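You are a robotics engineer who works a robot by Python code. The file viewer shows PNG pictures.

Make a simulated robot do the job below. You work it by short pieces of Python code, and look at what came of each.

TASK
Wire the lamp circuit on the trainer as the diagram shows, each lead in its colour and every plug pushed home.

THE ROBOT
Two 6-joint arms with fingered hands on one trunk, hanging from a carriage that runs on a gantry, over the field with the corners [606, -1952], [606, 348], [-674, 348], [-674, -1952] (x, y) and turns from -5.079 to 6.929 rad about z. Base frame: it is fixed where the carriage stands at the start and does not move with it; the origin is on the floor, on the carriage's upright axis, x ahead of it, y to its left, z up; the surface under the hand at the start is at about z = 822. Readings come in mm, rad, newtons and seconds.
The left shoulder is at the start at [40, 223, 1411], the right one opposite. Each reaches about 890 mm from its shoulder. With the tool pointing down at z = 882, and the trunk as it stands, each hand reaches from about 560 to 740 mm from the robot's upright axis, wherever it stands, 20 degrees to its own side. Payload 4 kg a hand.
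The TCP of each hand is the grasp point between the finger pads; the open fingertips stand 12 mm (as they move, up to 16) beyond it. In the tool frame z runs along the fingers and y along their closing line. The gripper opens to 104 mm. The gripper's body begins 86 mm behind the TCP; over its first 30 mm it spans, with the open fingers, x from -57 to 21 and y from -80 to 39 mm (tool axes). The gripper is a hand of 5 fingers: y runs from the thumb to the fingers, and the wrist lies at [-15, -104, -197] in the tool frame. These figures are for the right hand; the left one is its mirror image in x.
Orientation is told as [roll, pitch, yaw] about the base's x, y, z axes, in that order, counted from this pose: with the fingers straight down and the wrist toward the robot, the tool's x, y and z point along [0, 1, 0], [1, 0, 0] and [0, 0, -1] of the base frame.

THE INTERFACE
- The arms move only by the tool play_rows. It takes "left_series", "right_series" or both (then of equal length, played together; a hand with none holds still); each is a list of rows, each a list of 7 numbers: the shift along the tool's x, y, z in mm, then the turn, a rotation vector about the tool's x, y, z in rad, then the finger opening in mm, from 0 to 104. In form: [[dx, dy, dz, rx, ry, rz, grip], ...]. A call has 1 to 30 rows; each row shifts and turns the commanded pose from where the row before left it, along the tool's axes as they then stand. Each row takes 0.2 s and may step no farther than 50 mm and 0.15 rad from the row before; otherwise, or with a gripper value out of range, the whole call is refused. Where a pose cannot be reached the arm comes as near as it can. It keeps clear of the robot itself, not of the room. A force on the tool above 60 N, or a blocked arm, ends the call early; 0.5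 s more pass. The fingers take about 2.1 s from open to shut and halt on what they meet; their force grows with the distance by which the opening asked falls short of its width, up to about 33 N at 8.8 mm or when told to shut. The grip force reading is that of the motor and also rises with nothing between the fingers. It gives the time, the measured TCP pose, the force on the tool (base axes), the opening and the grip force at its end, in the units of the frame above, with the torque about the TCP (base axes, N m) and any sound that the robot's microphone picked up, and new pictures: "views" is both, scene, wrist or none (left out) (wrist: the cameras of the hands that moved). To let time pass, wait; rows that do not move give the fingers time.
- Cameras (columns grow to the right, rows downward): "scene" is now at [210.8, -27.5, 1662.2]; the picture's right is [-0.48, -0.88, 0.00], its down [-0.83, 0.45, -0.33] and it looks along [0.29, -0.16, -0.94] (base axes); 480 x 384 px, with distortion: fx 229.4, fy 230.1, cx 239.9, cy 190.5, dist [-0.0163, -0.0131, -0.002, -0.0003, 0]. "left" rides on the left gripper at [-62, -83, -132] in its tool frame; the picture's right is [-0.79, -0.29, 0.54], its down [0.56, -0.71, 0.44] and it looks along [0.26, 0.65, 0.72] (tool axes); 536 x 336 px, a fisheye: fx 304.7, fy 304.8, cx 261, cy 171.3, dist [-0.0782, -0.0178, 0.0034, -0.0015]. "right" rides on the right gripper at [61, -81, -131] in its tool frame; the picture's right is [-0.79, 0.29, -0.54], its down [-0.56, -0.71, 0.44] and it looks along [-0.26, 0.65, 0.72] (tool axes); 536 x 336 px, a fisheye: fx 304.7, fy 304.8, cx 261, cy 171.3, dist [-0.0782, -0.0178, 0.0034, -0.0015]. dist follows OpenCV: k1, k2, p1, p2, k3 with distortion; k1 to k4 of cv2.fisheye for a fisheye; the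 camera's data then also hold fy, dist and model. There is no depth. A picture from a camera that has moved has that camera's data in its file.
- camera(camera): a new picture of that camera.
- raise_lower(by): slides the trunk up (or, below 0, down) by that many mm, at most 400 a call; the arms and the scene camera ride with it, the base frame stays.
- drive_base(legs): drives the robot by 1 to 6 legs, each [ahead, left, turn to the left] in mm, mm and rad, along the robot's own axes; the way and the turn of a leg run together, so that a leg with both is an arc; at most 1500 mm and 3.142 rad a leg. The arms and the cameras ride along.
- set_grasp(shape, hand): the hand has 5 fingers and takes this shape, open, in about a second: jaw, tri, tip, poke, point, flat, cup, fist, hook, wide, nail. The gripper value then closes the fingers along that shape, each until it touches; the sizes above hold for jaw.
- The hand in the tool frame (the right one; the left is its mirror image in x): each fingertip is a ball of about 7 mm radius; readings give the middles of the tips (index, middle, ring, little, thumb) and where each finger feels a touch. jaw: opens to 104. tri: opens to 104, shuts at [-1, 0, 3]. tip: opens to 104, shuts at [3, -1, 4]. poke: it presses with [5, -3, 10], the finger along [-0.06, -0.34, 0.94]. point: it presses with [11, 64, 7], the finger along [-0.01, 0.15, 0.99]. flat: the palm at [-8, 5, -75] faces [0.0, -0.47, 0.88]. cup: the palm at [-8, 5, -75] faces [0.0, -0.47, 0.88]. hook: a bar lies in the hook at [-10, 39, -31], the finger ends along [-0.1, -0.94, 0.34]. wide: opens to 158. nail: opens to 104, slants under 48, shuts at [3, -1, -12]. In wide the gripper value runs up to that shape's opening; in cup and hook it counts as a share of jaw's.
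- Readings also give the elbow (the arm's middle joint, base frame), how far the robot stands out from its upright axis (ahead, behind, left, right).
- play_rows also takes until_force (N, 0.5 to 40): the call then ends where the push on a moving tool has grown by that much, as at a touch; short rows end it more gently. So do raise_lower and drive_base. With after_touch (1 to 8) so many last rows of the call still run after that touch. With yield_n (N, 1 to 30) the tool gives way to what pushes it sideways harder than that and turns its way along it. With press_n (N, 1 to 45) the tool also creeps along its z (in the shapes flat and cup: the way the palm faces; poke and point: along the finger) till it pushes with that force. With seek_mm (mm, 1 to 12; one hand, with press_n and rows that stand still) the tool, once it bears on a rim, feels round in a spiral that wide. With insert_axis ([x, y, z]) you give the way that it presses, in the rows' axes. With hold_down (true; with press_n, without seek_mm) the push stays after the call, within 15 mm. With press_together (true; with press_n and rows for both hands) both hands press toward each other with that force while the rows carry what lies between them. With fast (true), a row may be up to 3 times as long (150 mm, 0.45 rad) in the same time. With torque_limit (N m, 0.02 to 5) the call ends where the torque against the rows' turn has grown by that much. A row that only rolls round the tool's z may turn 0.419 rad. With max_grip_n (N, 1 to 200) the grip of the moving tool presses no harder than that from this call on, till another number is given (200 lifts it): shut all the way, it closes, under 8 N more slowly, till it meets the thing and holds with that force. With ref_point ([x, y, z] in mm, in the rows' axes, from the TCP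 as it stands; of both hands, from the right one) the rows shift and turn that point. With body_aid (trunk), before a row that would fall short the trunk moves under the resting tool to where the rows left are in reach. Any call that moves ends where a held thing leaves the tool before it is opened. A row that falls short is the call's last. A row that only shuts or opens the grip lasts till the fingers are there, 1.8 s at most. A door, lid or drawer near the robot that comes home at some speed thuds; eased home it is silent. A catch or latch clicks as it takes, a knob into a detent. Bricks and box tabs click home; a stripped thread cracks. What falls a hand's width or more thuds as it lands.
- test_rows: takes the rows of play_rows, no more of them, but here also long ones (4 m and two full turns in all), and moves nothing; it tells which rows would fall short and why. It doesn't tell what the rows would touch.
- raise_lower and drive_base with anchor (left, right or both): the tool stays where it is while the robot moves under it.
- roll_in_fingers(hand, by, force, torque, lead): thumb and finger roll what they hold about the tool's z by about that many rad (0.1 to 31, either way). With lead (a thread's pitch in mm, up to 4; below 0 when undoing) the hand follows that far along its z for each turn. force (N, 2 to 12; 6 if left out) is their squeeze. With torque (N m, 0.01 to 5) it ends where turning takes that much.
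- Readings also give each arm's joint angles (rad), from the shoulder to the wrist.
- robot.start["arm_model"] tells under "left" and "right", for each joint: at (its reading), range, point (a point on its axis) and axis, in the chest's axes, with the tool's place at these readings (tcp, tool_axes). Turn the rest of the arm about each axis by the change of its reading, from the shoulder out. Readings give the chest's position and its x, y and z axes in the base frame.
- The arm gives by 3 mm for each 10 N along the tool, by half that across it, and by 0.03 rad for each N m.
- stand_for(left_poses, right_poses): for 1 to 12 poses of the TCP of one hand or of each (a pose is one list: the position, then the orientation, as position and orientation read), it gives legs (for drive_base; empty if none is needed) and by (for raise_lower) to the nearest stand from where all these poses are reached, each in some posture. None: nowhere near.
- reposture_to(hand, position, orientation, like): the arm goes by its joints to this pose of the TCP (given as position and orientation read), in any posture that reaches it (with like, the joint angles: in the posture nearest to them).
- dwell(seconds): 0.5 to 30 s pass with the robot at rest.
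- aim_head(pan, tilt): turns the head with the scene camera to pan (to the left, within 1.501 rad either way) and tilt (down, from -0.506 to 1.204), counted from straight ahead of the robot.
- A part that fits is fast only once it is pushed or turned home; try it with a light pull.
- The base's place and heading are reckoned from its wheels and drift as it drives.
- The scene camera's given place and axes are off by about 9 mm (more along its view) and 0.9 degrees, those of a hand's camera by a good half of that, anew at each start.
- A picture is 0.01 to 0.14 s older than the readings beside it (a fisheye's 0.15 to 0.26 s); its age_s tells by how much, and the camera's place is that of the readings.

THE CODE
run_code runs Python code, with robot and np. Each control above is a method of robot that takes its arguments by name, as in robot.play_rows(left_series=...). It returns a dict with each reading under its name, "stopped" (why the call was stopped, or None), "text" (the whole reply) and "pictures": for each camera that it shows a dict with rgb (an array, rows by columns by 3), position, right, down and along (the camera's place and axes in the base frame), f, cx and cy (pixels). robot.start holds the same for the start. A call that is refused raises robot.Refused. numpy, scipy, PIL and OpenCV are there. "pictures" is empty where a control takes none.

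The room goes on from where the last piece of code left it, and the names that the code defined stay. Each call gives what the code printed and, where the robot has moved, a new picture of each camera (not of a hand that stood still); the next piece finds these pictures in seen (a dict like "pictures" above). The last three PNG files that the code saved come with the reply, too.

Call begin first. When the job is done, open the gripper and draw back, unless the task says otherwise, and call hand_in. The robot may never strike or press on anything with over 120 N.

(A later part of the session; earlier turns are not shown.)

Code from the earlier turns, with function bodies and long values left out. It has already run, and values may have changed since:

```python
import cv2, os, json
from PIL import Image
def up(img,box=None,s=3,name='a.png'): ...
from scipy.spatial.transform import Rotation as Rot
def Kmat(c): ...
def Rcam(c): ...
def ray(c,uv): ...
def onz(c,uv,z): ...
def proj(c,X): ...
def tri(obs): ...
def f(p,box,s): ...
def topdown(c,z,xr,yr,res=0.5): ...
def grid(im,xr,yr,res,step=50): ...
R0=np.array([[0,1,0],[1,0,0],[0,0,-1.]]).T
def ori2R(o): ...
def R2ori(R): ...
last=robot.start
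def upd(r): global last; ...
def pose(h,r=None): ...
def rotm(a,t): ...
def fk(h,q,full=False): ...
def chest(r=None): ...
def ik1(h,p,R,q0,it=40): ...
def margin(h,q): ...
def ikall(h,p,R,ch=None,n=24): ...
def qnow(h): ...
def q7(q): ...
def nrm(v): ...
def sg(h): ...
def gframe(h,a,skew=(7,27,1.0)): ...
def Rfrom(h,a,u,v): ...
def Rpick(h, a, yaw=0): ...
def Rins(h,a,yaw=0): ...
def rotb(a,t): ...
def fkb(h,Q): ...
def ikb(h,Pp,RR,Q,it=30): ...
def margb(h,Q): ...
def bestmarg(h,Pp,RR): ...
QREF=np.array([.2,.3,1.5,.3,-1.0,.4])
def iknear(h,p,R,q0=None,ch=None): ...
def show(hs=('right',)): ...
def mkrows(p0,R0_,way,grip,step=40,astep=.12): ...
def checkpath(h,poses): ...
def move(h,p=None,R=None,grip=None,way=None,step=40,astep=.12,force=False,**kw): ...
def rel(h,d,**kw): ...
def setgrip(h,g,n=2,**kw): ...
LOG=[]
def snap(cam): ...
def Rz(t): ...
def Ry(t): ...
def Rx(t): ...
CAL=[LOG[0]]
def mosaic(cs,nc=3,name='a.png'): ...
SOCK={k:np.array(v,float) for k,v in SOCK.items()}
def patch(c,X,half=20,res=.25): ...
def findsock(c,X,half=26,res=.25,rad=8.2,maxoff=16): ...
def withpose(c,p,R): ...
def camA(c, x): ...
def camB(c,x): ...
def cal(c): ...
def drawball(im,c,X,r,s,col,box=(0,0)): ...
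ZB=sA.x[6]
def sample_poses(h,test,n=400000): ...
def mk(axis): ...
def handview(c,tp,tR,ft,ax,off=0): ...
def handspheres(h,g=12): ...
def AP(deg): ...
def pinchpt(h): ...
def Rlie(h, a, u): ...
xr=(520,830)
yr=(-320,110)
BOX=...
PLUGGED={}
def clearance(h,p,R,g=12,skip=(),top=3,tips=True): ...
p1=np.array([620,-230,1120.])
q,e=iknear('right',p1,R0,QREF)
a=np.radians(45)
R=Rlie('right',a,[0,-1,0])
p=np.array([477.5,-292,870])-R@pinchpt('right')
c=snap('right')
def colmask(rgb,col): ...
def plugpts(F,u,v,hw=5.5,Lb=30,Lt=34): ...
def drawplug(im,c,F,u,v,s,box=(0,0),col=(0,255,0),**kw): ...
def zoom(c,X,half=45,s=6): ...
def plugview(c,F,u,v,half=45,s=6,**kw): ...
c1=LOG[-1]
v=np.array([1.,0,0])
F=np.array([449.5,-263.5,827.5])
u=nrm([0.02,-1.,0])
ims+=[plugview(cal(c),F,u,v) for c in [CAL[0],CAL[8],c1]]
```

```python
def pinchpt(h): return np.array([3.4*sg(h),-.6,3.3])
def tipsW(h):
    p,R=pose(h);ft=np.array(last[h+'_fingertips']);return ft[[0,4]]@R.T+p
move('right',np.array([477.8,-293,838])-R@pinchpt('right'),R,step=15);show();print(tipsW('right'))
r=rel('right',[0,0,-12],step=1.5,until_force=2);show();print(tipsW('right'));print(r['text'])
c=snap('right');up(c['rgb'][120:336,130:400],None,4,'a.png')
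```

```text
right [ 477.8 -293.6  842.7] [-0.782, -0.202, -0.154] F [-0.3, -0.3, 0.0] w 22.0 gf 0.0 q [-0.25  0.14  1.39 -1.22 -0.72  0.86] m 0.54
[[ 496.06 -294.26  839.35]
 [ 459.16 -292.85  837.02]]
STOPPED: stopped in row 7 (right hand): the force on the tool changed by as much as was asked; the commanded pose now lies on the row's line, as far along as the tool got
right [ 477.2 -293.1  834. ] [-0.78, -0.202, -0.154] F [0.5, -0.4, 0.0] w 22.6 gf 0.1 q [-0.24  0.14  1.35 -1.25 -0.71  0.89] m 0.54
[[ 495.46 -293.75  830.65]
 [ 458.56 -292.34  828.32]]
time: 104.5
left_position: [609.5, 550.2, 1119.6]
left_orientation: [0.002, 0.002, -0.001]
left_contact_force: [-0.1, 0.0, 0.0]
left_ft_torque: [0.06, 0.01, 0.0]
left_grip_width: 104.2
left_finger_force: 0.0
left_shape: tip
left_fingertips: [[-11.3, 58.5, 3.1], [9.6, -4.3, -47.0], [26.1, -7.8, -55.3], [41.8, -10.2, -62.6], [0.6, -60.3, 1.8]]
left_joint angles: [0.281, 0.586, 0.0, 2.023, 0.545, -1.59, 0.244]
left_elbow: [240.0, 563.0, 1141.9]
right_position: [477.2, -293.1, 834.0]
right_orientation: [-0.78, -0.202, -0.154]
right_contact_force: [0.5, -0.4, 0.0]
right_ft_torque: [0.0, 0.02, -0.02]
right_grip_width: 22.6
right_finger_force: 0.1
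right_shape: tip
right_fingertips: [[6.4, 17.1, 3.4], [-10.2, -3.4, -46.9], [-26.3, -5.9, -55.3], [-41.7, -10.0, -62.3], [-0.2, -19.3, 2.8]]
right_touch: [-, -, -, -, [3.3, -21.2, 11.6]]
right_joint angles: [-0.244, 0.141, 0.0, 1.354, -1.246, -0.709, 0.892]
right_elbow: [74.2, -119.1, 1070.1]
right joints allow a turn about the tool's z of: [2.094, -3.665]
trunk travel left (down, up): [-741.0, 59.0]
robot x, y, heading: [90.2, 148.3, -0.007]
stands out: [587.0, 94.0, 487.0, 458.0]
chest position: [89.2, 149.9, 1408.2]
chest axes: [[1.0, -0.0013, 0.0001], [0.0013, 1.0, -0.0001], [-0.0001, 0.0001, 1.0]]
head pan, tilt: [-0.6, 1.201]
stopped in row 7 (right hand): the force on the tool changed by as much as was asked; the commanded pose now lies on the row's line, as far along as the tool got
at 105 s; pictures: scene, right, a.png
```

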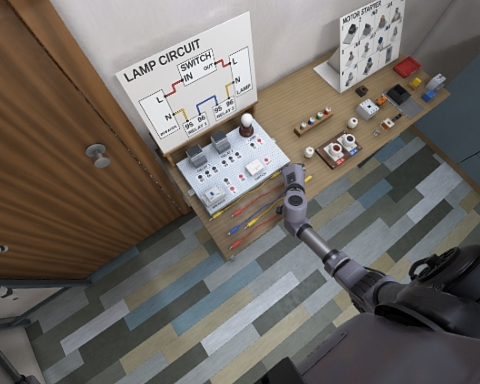

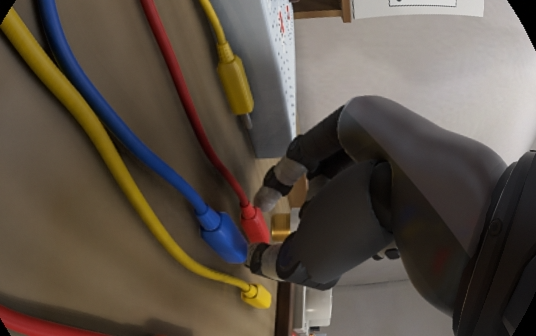

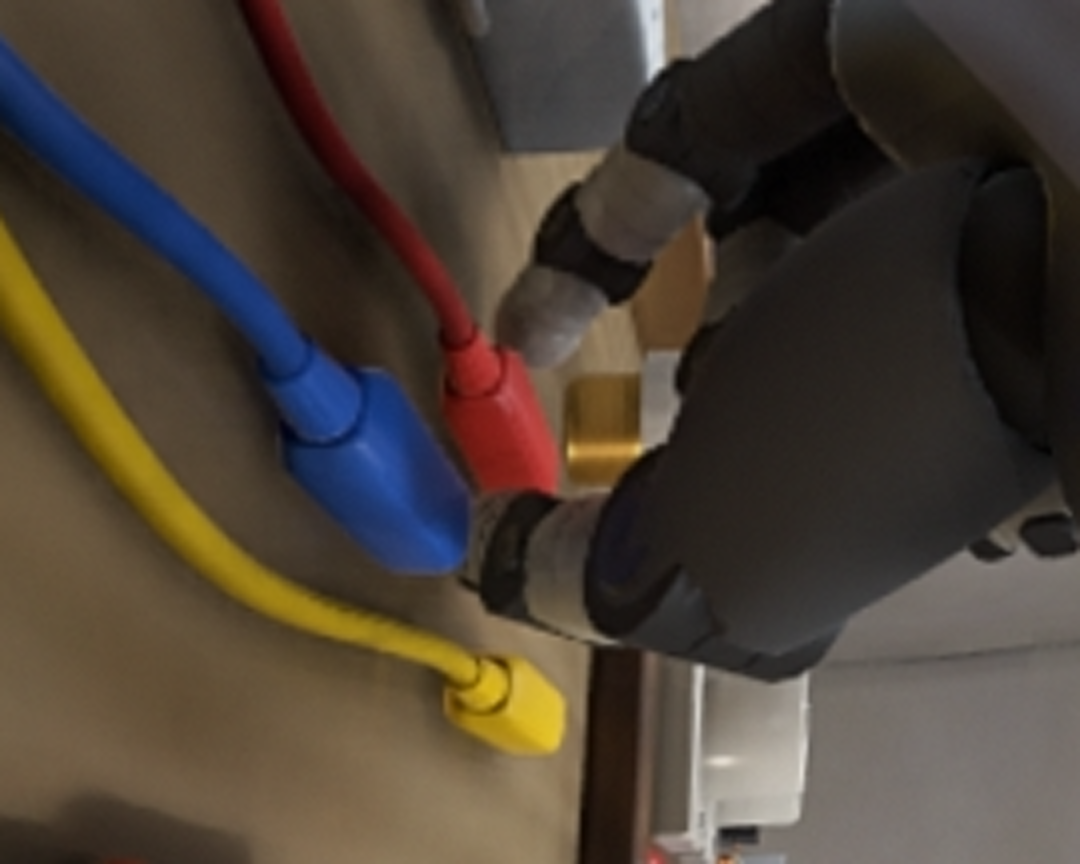

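```python
rel('right',[0.5,0,.6]);show()
r=setgrip('right',0,3,max_grip_n=15);show();print(r['right_fingertips'],r.get('right_touch'));print(tipsW('right'))
upd(robot.dwell(seconds=.5));show();print(last['right_fingertips'],last.get('right_touch'))
c=snap('right');up(c['rgb'][120:336,130:400],None,4,'a.png')
```

```text
right [ 476.8 -295.   834.6] [-0.78, -0.202, -0.156] F [-0.1, 0.7, 0.8] w 22.5 gf 0.0 q [-0.24  0.14  1.36 -1.24 -0.71  0.89] m 0.54
right [ 477.6 -294.   836.7] [-0.78, -0.203, -0.154] F [0.5, 0.3, 2.5] w 6.6 gf 13.7 q [-0.25  0.14  1.36 -1.24 -0.71  0.89] m 0.54
[[6.4, 7.0, 4.8], [-10.2, -3.0, -57.1], [-26.6, -6.7, -63.6], [-41.1, -9.2, -69.3], [-2.5, -10.2, 2.0]] [[5.3, 3.2, 4.9], None, None, None, [0.6, -5.8, 3.8]]
[[ 486.13 -294.14  830.36]
 [ 467.17 -295.6   834.97]]
right [ 478.  -293.9  836.9] [-0.78, -0.203, -0.154] F [0.0, 0.3, 3.9] w 6.0 gf 14.8 q [-0.25  0.14  1.36 -1.24 -0.71  0.89] m 0.54
[[6.4, 7.0, 4.8], [-10.2, -2.1, -58.7], [-27.0, -4.5, -65.6], [-43.3, -7.3, -69.7], [-1.8, -8.9, 2.0]] [[5.4, 3.2, 5.5], None, None, None, [1.1, -6.5, 3.7]]
at 108 s; pictures: scene, right, a.png
```

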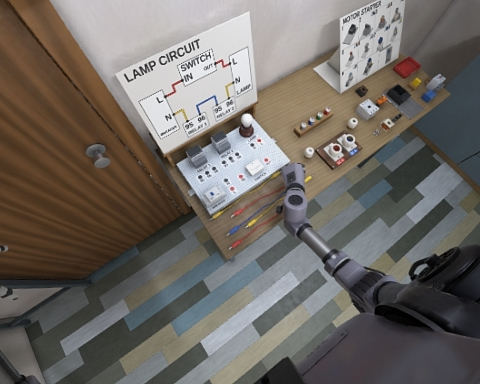

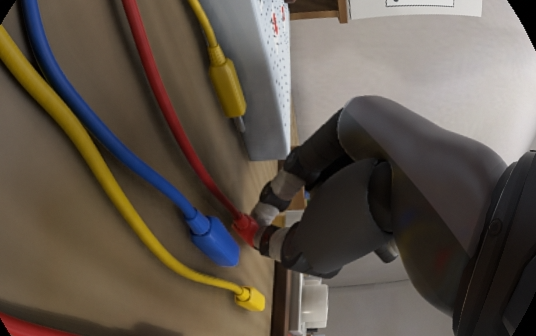

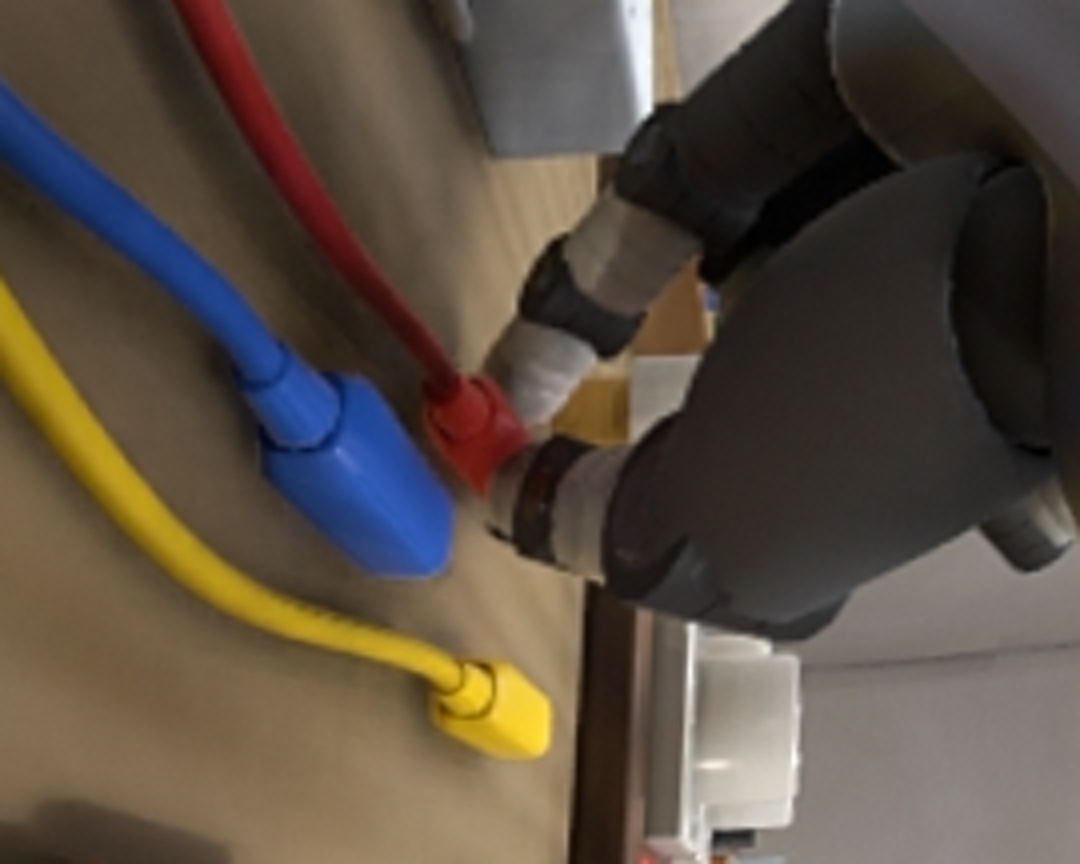

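```python
def fing(h): 
    ft=np.array(last[h+'_fingertips']);print('  tips',ft[0],ft[4],'touch',last.get(h+'_touch'))
ims=[]
for d in [8,25]:
    rel('right',[0,0,d],step=6);upd(robot.dwell(seconds=1));show();fing('right')
    c=snap('right');ims.append(cv2.resize(c['rgb'][160:290,190:320],None,fx=6,fy=6,interpolation=cv2.INTER_CUBIC))
mosaic(ims,2)
```

```text
STOPPED: stopped in row 2 (right hand): the held thing left the tool; the commanded pose is now the measured one
right [ 476.7 -295.1  842.9] [-0.78, -0.202, -0.154] F [-0.1, 0.2, 0.1] w 0.0 gf 15.1 q [-0.25  0.14  1.39 -1.22 -0.72  0.85] m 0.54
  tips [5.6 0.5 3.2] [-4.1 -1.2  1.8] touch None
right [ 477.3 -292.7  868. ] [-0.78, -0.202, -0.154] F [-0.5, 0.0, -0.1] w 0.0 gf 14.7 q [-0.27  0.14  1.5  -1.13 -0.76  0.73] m 0.54
  tips [ 5.2 -4.2  1.7] [-5.7  1.   1.1] touch None
at 114 s; pictures: scene, right, a.png
```

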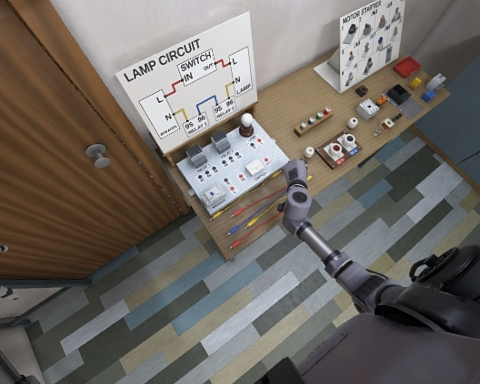

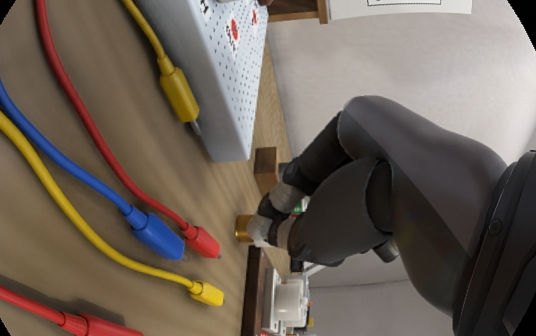

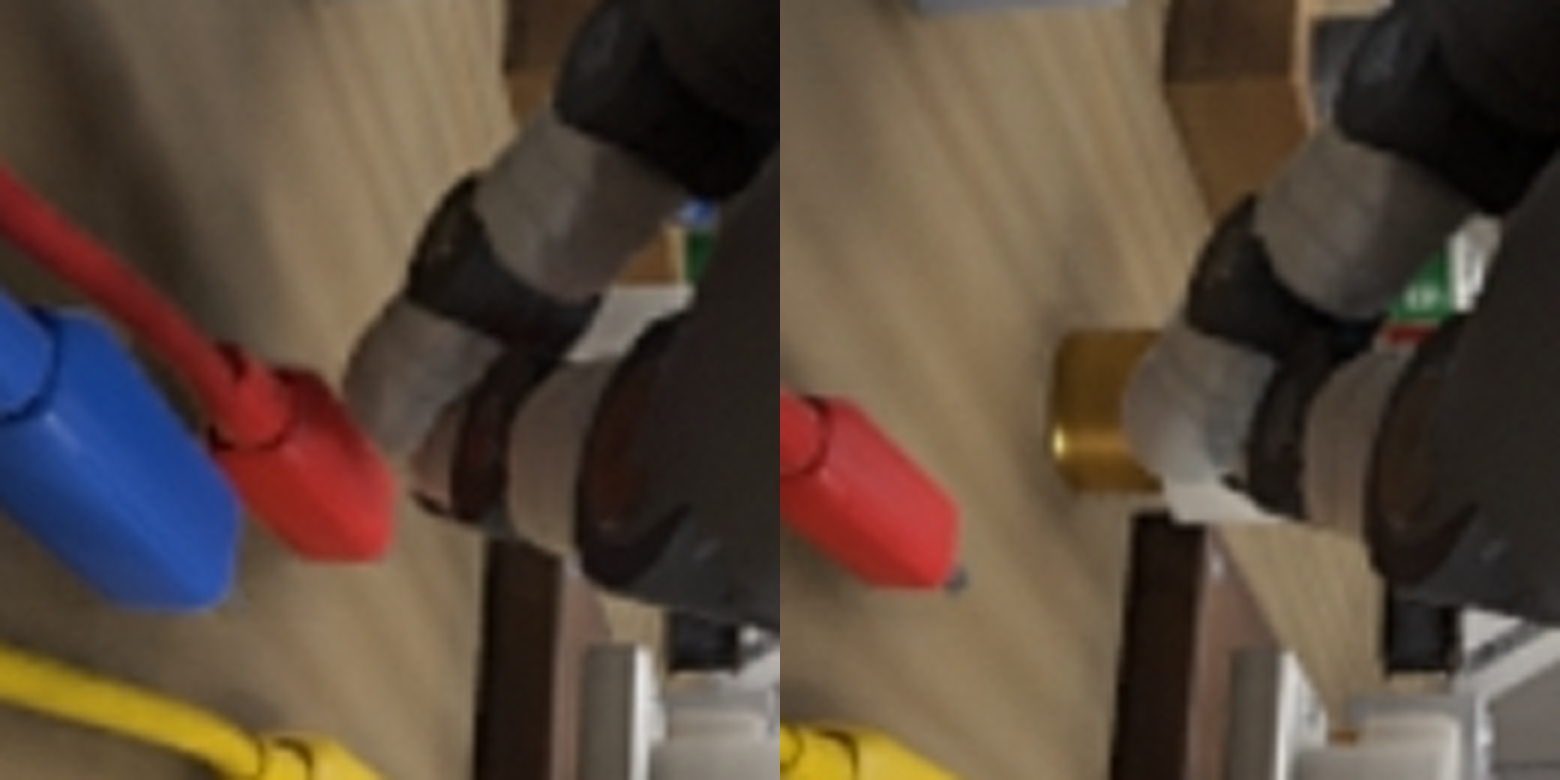

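```python
print(pose('right')[1][2])
move('right',[490,-330,905],grip=25)
move('right',[490,-340,900],Rz(-.3)@R0)
upd(robot.set_grasp(shape='nail',hand='right'))
ims=[]
for g in [30,20,12,4]:
    setgrip('right',g,3);upd(robot.dwell(seconds=.5));show();fing('right')
    c=snap('right');im,b=zoom(cal(c),pose('right')[0]+pose('right')[1]@[3,0,-12],65,3);ims.append(im)
mosaic(ims,4,'b.png')
xr=(370,560);yr=(-390,-170)
mosaic([grid(topdown(cal(c),826.5,xr,yr,.3),xr,yr,.3,20)],1,'a.png')
```

```text
[-0.69  0.2  -0.7 ]
right [ 488.5 -340.   898.9] [-0.001, -0.001, -0.304] F [0.3, -0.2, 0.6] w 29.5 gf 0.0 q [-0.33  0.68  1.8   0.29 -0.86  0.6 ] m 0.71
  tips [  8.3  21.6 -12. ] [  0.1 -22.3 -12.9] touch None
right [ 488.5 -340.   898.9] [-0.001, -0.001, -0.304] F [-0.4, 0.2, -0.7] w 18.5 gf 0.0 q [-0.33  0.68  1.8   0.29 -0.86  0.6 ] m 0.71
  tips [  7.1  15.9 -11.7] [  1.4 -18.1 -12.9] touch None
right [ 488.5 -340.   898.9] [-0.001, -0.001, -0.304] F [0.1, -0.3, -1.3] w 11.8 gf 0.1 q [-0.33  0.68  1.8   0.29 -0.86  0.6 ] m 0.71
  tips [  6.9  11.7 -12.2] [  1.3 -14.4 -13.4] touch None
right [ 488.5 -340.   898.9] [-0.001, -0.001, -0.304] F [0.3, 0.2, -0.1] w 3.2 gf 0.1 q [-0.33  0.68  1.8   0.29 -0.86  0.6 ] m 0.71
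  tips [  7.7   8.1 -10.7] [ -0.5  -9.3 -13. ] touch None
at 126 s; pictures: scene, right, b.png, a.png
```

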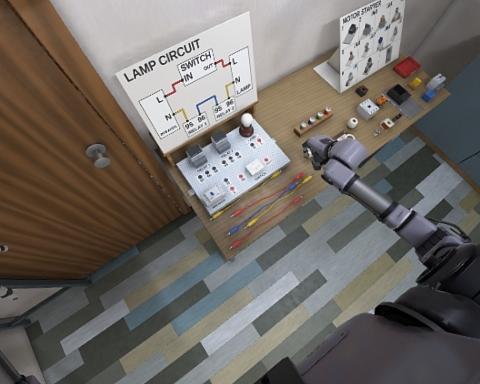

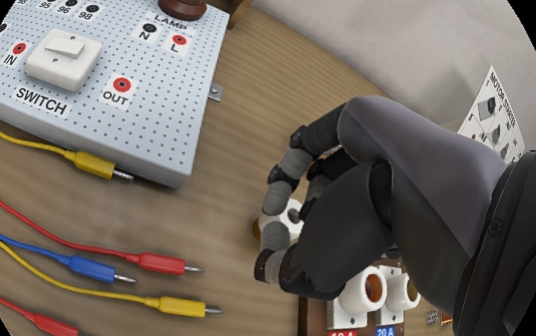

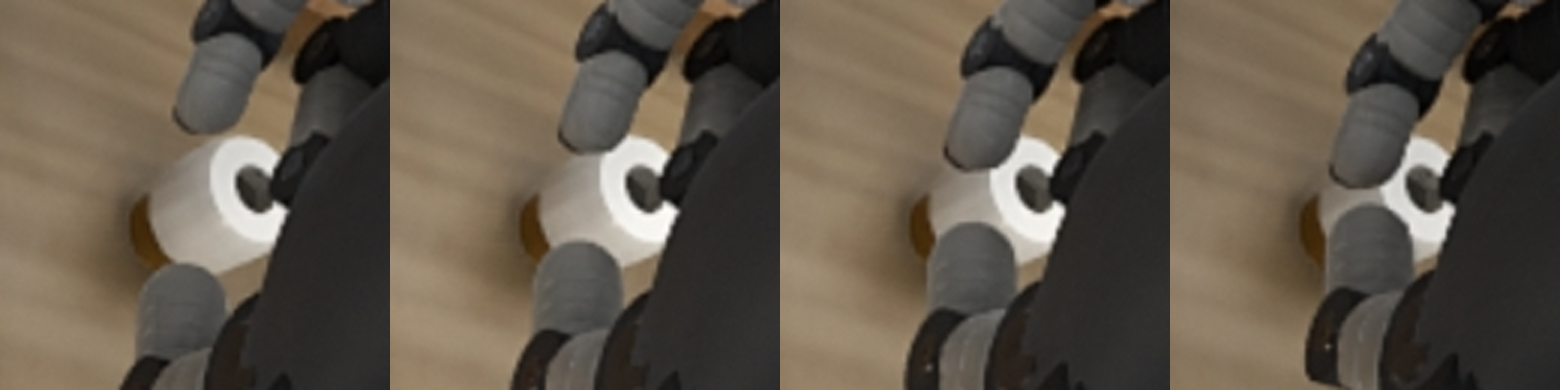

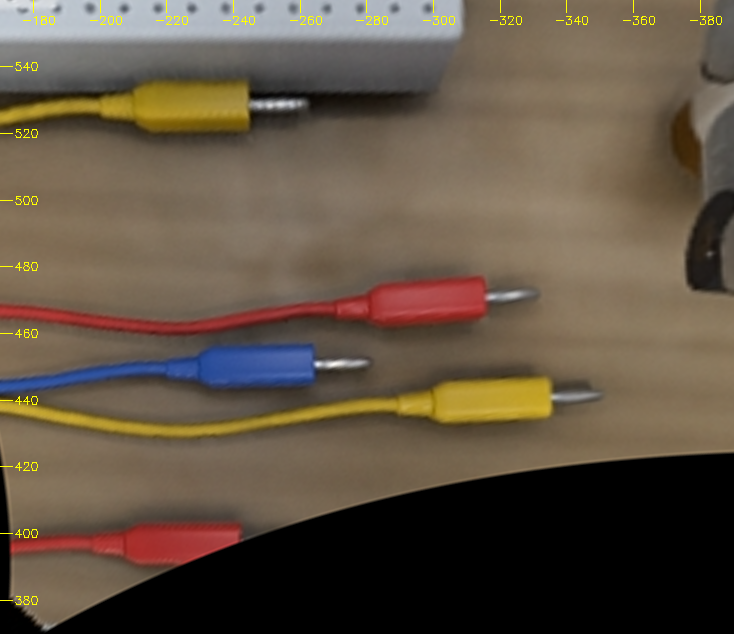

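```python
def gframe(h,a,skew=None):
    skew=SKEW if skew is None else skew
    v=nrm([sg(h)*skew[0],skew[1],skew[2]])
    u=np.array([-sg(h)*np.cos(a),0,np.sin(a)]);u=nrm(u-v*(u@v))
    return np.array([u,v,np.cross(u,v)]).T
SKEW=(5.6,24,0.)
def npt(h): return np.array([4.1*sg(h),-1.1,-12.4])
u=nrm([.07,-1,0]);F=np.array([470.3,-315,826.5]);R=Rlie('right',0.,u);print(R2ori(R))
G=F-21*u
move('right',G+[0,0,40]-R@npt('right'),R,grip=20);move('right',G+[0,0,12]-R@npt('right'),R,step=15);show();print(tipsW('right'))
r=rel('right',[0,0,-14],step=1.5,until_force=3);show();print(tipsW('right'));fing('right')
c=snap('right');up(c['rgb'][150:310,170:370],None,5,'a.png')
```

```text
[ 0.    0.   -0.16]
right [ 467.7 -298.   825.8] [0.008, 0.003, -0.163] F [0.3, 0.4, -0.6] w 17.1 gf 0.0 q [-0.32  0.49  1.67  0.3  -0.71  0.31] m 0.83
[[ 485.2  -294.07  836.4 ]
 [ 449.5  -295.52  838.55]]
STOPPED: stopped in row 10 (right hand): the force on the tool changed by as much as was asked; the commanded pose now lies on the row's line, as far along as the tool got
right [ 467.3 -297.8  815.9] [0.006, 0.005, -0.164] F [-1.0, 0.8, 1.8] w 19.5 gf 0.0 q [-0.3   0.47  1.63  0.29 -0.69  0.29] m 0.85
[[ 484.83 -293.87  826.46]
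 [ 449.82 -294.17  828.79]]
  tips [  6.8  16.6 -10.6] [  0.8 -17.9 -12.8] touch [None, None, None, None, [-4.9, -29.3, -12.9]]
at 130 s; pictures: scene, right, a.png
```

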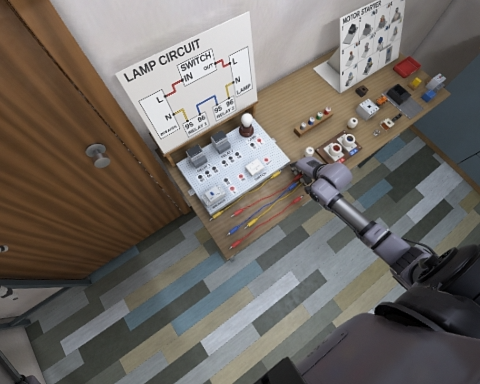

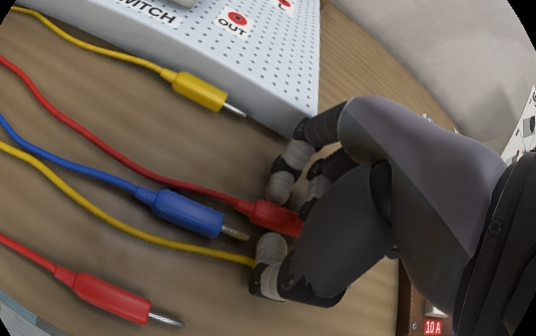

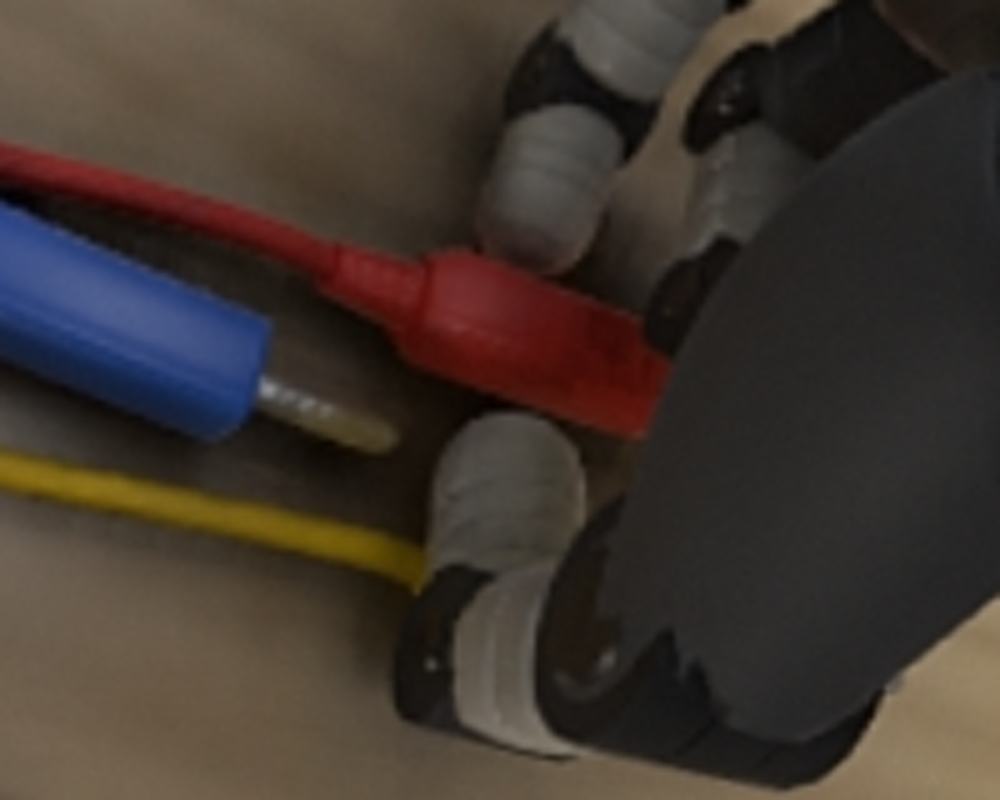

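```python
def zoomtcp(h,pt=(3,0,-5),half=65,s=5):
    c=snap(h);p,R=pose(h);return zoom(cal(c),p+R@np.array(pt,float),half,s)[0]
ims=[]
setgrip('right',0,3,max_grip_n=5);show();fing('right');print(tipsW('right'));ims.append(zoomtcp('right'))
rel('right',[0,0,16],step=6);upd(robot.dwell(seconds=1));show();fing('right');ims.append(zoomtcp('right'))
mosaic(ims,2)
```

```text
right [ 467.3 -297.8  815.8] [0.006, 0.003, -0.163] F [-0.2, 1.3, 1.3] w 6.8 gf 3.1 q [-0.3   0.47  1.63  0.29 -0.69  0.29] m 0.85
  tips [  6.9   8.  -10.6] [  0.3 -14.5 -12.3] touch [[5.5, 2.5, -11.1], None, None, None, [0.4, -12.3, -13.3]]
[[ 476.33 -292.36  826.42]
 [ 453.07 -295.23  828.15]]
right [ 466.6 -297.7  830.8] [0.006, 0.003, -0.163] F [-0.3, 0.4, -0.3] w 6.8 gf 3.1 q [-0.33  0.5   1.69  0.3  -0.72  0.33] m 0.82
  tips [  6.9   8.  -10.6] [  0.3 -14.5 -12.3] touch [[4.5, 2.8, -12.2], None, None, None, [1.4, -8.1, -13.3]]
at 134 s; pictures: scene, right, a.png
```

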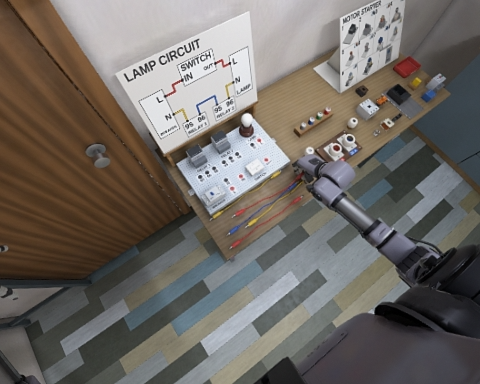

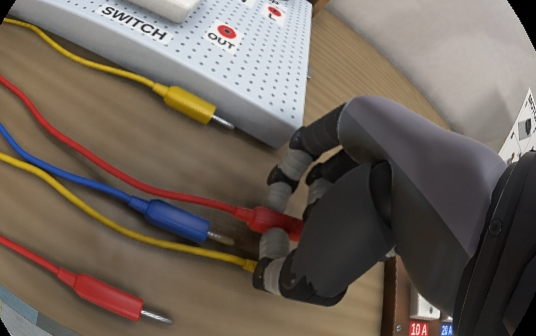

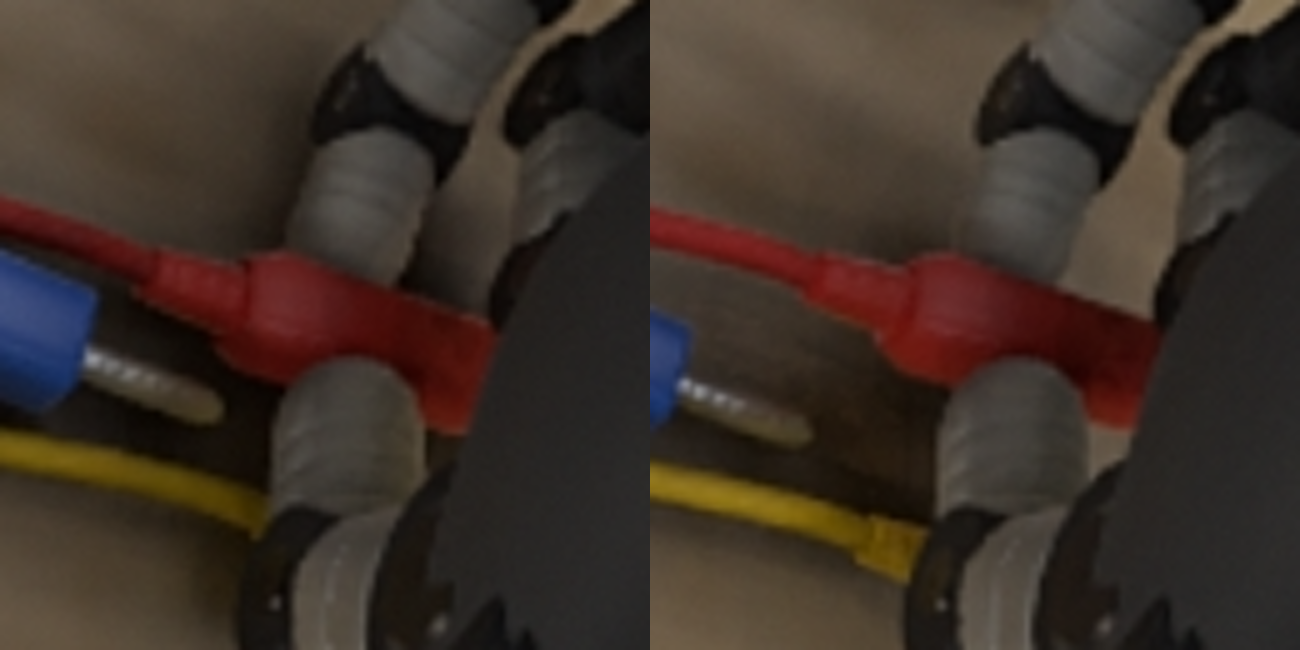

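```python
ims=[]
move('right',pose('right')[0]+[5,25,55],step=12);show();fing('right');ims.append(zoomtcp('right'))
setgrip('right',0,3,max_grip_n=8);upd(robot.dwell(seconds=1));show();fing('right');ims.append(zoomtcp('right'))
mosaic(ims,2)
def sceneview(name='s.png',X=(580,-120,850),half=60,s=7):
    c=snap('scene');Image.fromarray(zoom(c,np.array(X,float),half,s)[0]).save(name)
sceneview()
```

```text
right [ 471.5 -273.5  886.1] [0.005, 0.003, -0.163] F [-0.1, -0.2, -0.5] w 6.8 gf 2.7 q [-0.36  0.53  1.9   0.25 -0.89  0.42] m 0.62
  tips [  6.9   8.  -10.6] [  0.3 -14.5 -12.3] touch [[5.3, 3.0, -11.9], None, None, None, [2.6, -8.3, -13.2]]
right [ 471.5 -273.3  885.8] [0.006, 0.003, -0.163] F [-0.2, 0.1, 1.0] w 6.1 gf 3.6 q [-0.36  0.53  1.89  0.26 -0.89  0.42] m 0.62
  tips [  6.9   8.  -10.6] [  0.3 -14.5 -12.3] touch [[4.7, 2.9, -12.4], None, None, None, [1.0, -8.2, -13.5]]
at 140 s; pictures: scene, right, a.png, s.png
```

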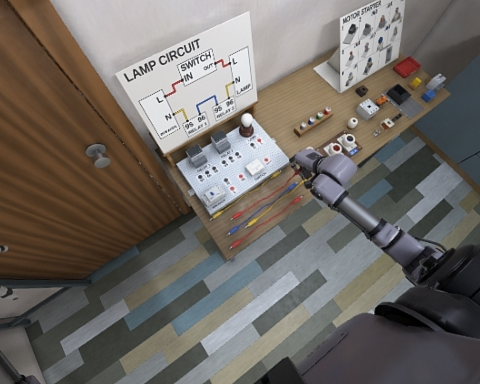

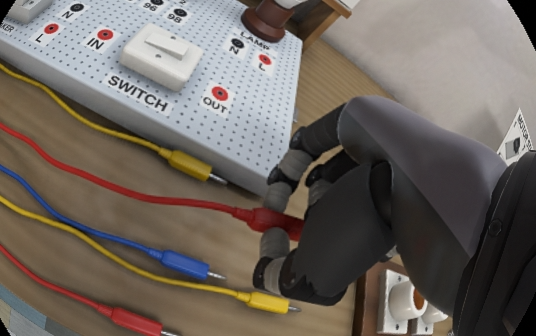

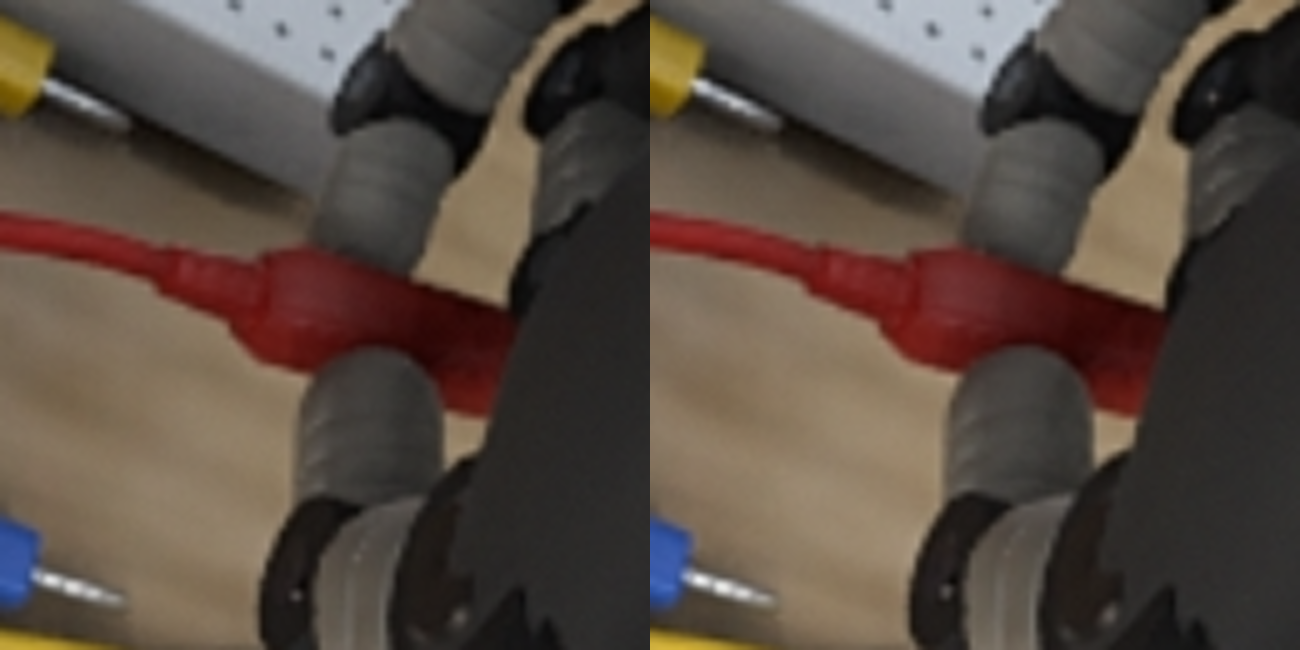

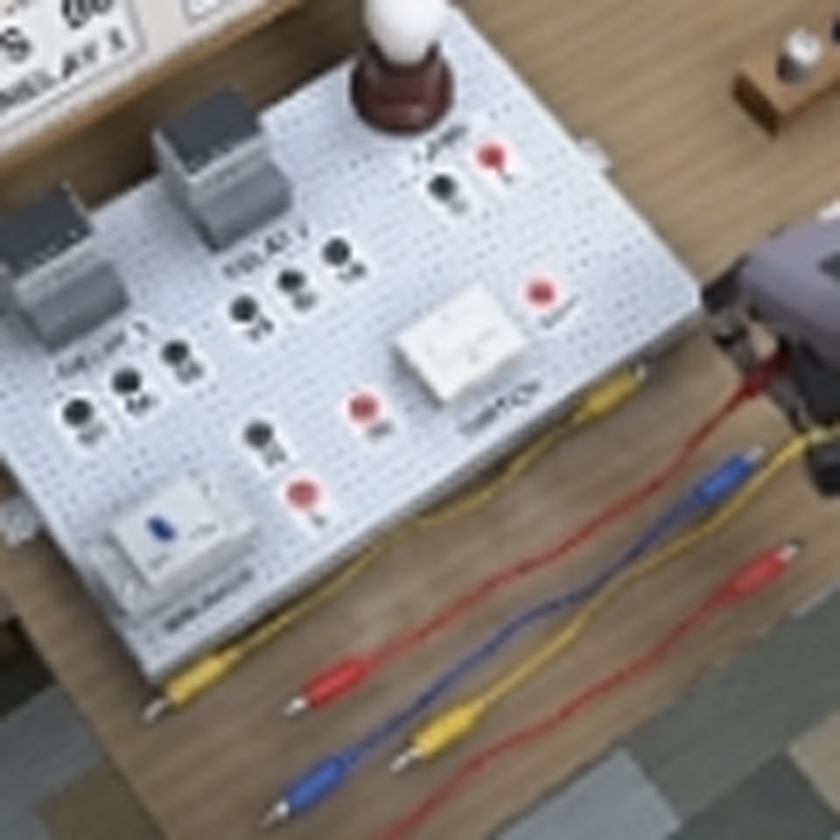

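```python
# camera pose in tool frame (averaged over shots), calibrated
def camtool(h):
    cs=[c for c in LOG if c['cam']==h]
    t=np.mean([c['tR'].T@(cal(c)['position']-c['tp']) for c in cs],0)
    R=Rot.from_matrix([c['tR'].T@Rcam(cal(c)) for c in cs]).mean().as_matrix();return t,R
CT={'right':camtool('right')};print(CT)
def intool(c): return withpose(c,*CT[c['cam']])
c=LOG[-2];ct=intool(c)
ims=[]
for a_,dz in [(0,0),(0,2),(-8,0)]:
    G_=gframe('right',np.radians(a_));pp=np.array([3.2,-2.7,-12.8+dz])
    ims.append(plugview(ct,pp+21*G_[:,0],G_[:,0],G_[:,1],half=50,s=5))
mosaic(ims)
```

```text
{'right': (array([  65.88,  -91.38, -140.66]), array([[-0.79, -0.56, -0.25],
       [ 0.3 , -0.71,  0.64],
       [-0.54,  0.43,  0.73]]))}
at 140 s; pictures: a.png
```

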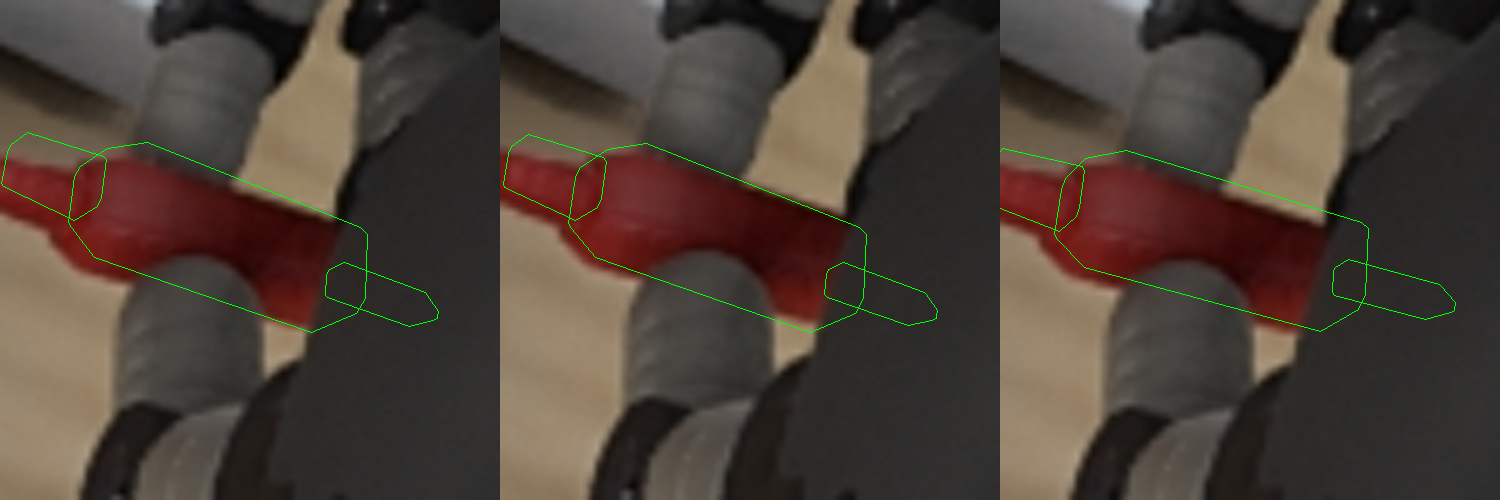

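```python
SHAPE={'right':'nail','left':'tip'}
_hs_tip=handspheres
def handspheres(h,g=12):
    S_=_hs_tip(h,g)
    if SHAPE[h]=='nail':
        w=g/2+7.3;d=w-17.3;N=[]
        def cap(a,b,r0,r1,n=4):
            for t in np.linspace(0,1,n): N.append([*(np.array(a)*(1-t)+np.array(b)*t),r0*(1-t)+r1*t])
        cap((7,w-1,-11.5),(8,32+d,-20),7,8);cap((8,32+d,-20),(10,45+d*.6,-42),8,8.5);cap((10,45+d*.6,-42),(12,33,-78),8.5,10)
        cap((1,-w-1,-13),(2,-41-d,-19),7,9);cap((2,-41-d,-19),(7,-44-d*.5,-52),9,11);cap((7,-44-d*.5,-52),(12,-27,-92),11,15)
        N=np.array(N);N[:,0]*=sg(h);S_[:24]=N
    return S_
def hv(psi): return np.array([np.cos(psi),np.sin(psi),0])
def Rhand(h,psi,t):
    """pinch line heading psi (thumb->index), hand tilted by t toward the little finger (pin end goes down for a=0)"""
    hd=hv(psi-sg(h)*np.pi/2);u=hd*np.cos(t)+np.array([0,0,-np.sin(t)])
    return Rfrom(h,0.,u,hv(psi))
PP={'right':np.array([3.2,-2.7,-12.3])}
def arcpose(h,T,psi,beta,t,L=36):
    hd=hv(psi-sg(h)*np.pi/2);u=hd*np.cos(beta)+np.array([0,0,-np.sin(beta)])
    R=Rhand(h,psi,t);return T-L*u-R@PP[h],R
rad=np.radians
T=np.array([533,-225,841.]);psi=rad(78)
ARC=[arcpose('right',T,psi,rad(b),rad(t)) for b,t in zip(np.linspace(25,90,14),np.linspace(25,10,14))]
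q=qnow('right')
for p,R in ARC[::2]:
    q,e=iknear('right',p,R,q);print(p,q,round(e,1),clearance('right',p,R,8))
p,R=ARC[0]
move('right',way=[(p+[-10,-10,40],Rhand('right',rad(40),rad(10))),(p+[-8,0,25],R)],step=10,astep=.07);show();fing('right')
mosaic([zoomtcp('right')],1);sceneview()
```

```text
[ 499.7  -215.98  843.49] [ 0.37  0.42  1.05  1.02 -1.69 -1.19] 0.0 [(6.4, 'board', 33), (17.4, 'switch', 44), (26.8, 'table', 0)]
[ 503.27 -216.74  848.86] [ 0.34  0.43  1.11  1.04 -1.68 -1.18] 0.0 [(13.4, 'board', 33), (17.2, 'switch', 35), (32.2, 'table', 0)]
[ 507.73 -217.68  853.63] [ 0.32  0.44  1.17  1.05 -1.66 -1.17] 0.0 [(16.7, 'switch', 35), (19.4, 'board', 3), (37.0, 'table', 0)]
[ 512.93 -218.79  857.64] [ 0.3   0.45  1.21  1.06 -1.63 -1.17] 0.0 [(17.8, 'switch', 35), (20.1, 'board', 1), (41.0, 'table', 0)]
[ 518.76 -220.03  860.78] [ 0.29  0.46  1.24  1.07 -1.61 -1.18] 0.0 [(19.5, 'board', 0), (20.0, 'switch', 35), (44.1, 'table', 0)]
[ 525.03 -221.36  862.94] [ 0.28  0.46  1.27  1.07 -1.58 -1.19] 0.0 [(19.0, 'board', 0), (21.3, 'switch', 26), (46.2, 'table', 0)]
[ 531.58 -222.75  864.07] [ 0.27  0.47  1.28  1.07 -1.55 -1.2 ] 0.0 [(18.8, 'board', 0), (21.2, 'switch', 26), (47.2, 'table', 0)]
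right [ 491.2 -214.9  869.5] [0.423, 0.09, 1.151] F [0.2, 0.2, -0.1] w 6.6 gf 3.9 q [ 0.3   0.46  1.22  1.09 -1.74 -1.09] m 0.27
  tips [  6.6   7.6 -12.6] [  0.3 -14.5 -12.3] touch [[4.8, 2.4, -12.4], None, None, None, [2.4, -7.9, -12.5]]
at 149 s; pictures: scene, right, a.png, s.png
```

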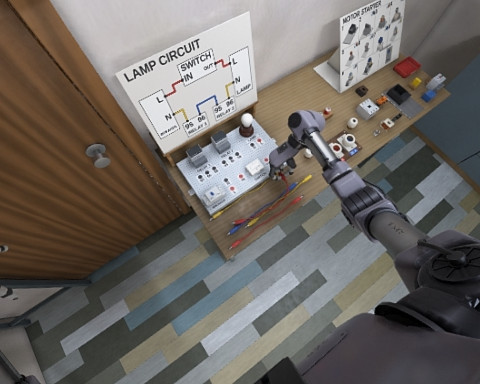

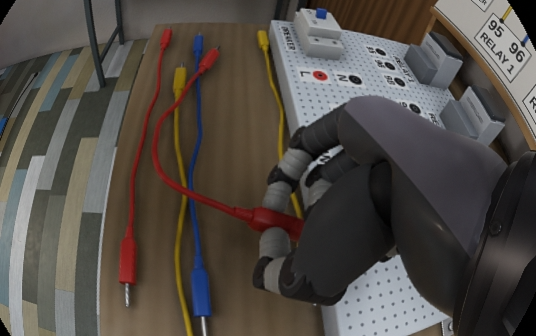

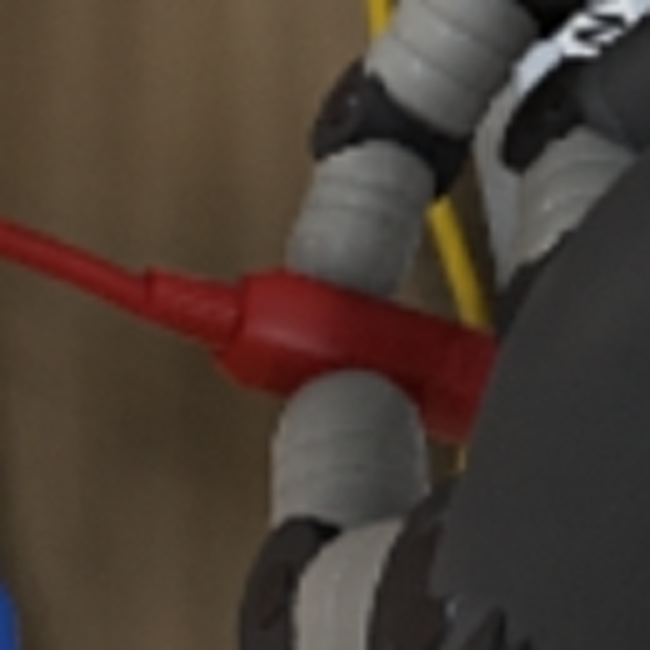

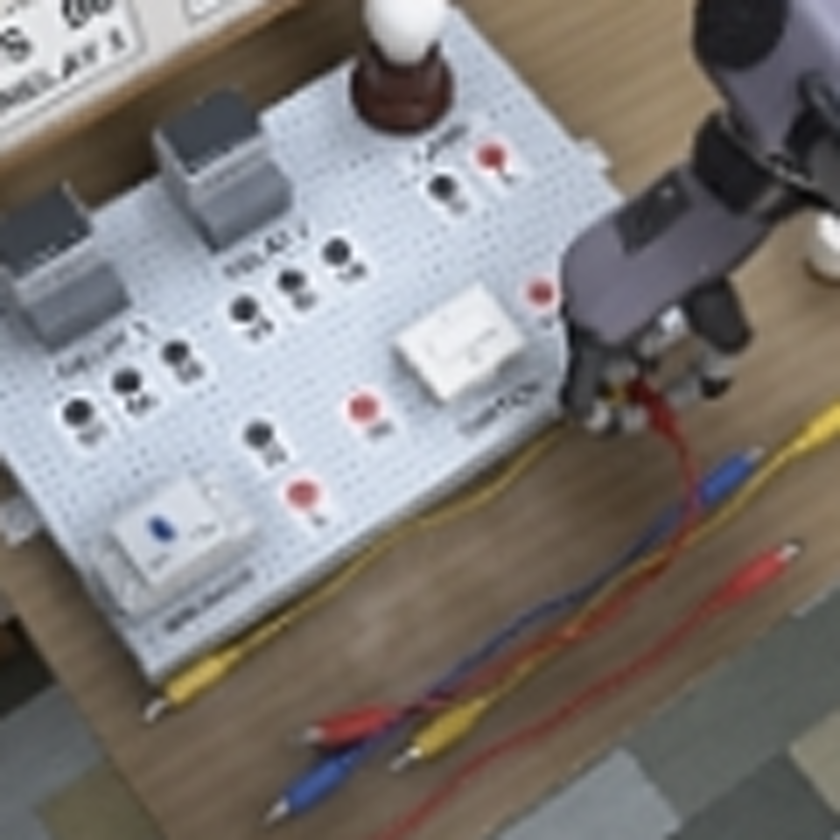

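```python
T=np.array([533,-225,839.5])
ARC=[arcpose('right',T,psi,rad(b),rad(t)) for b,t in zip(np.linspace(25,90,14),np.linspace(25,10,14))]
p,R=ARC[0]
move('right',p+[-7,0,0],R,step=5,until_force=4);show();fing('right')
ims=[]
move('right',p,R,step=2,until_force=3);show();fing('right');ims.append(zoomtcp('right',s=4))
for k in [(1,4),(4,7)]:
    r=move('right',way=ARC[k[0]:k[1]],step=2,until_force=4);show();fing('right');ims.append(zoomtcp('right',s=4))
    if r['stopped']: break
mosaic(ims,3)
```

```text
right [ 495.4 -217.4  841.8] [0.426, 0.101, 1.159] F [0.7, 0.1, -0.6] w 6.6 gf 3.3 q [ 0.36  0.42  1.06  1.02 -1.7  -1.19] m 0.31
  tips [  6.6   7.6 -12.6] [  0.3 -14.5 -12.3] touch [[5.0, 3.2, -11.5], None, None, None, [2.7, -8.5, -14.2]]
right [ 498.5 -214.8  842. ] [0.434, 0.102, 1.149] F [-0.3, 0.5, 0.5] w 6.6 gf 3.7 q [ 0.38  0.41  1.04  1.02 -1.69 -1.19] m 0.31
  tips [  6.6   7.6 -12.6] [  0.3 -14.5 -12.3] touch [[5.7, 2.8, -11.9], None, None, None, [2.1, -8.4, -14.0]]
right [ 505.1 -217.9  848.7] [0.362, 0.076, 1.145] F [-1.6, 0.4, 0.7] w 6.6 gf 3.3 q [ 0.33  0.44  1.14  1.06 -1.66 -1.18] m 0.35
  tips [  6.6   7.6 -12.6] [  0.3 -14.5 -12.3] touch [[4.6, 3.1, -12.3], None, None, None, [2.0, -7.5, -13.1]]
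right [ 511.1 -219.7  858.5] [0.305, 0.069, 1.149] F [-1.0, -0.6, -0.8] w 6.6 gf 3.9 q [ 0.3   0.45  1.21  1.06 -1.64 -1.18] m 0.37
  tips [  6.6   7.6 -12.6] [  0.3 -14.5 -12.3] touch [[5.7, 2.8, -12.0], None, None, None, [1.2, -7.3, -12.9]]
at 155 s; pictures: scene, right, a.png
```

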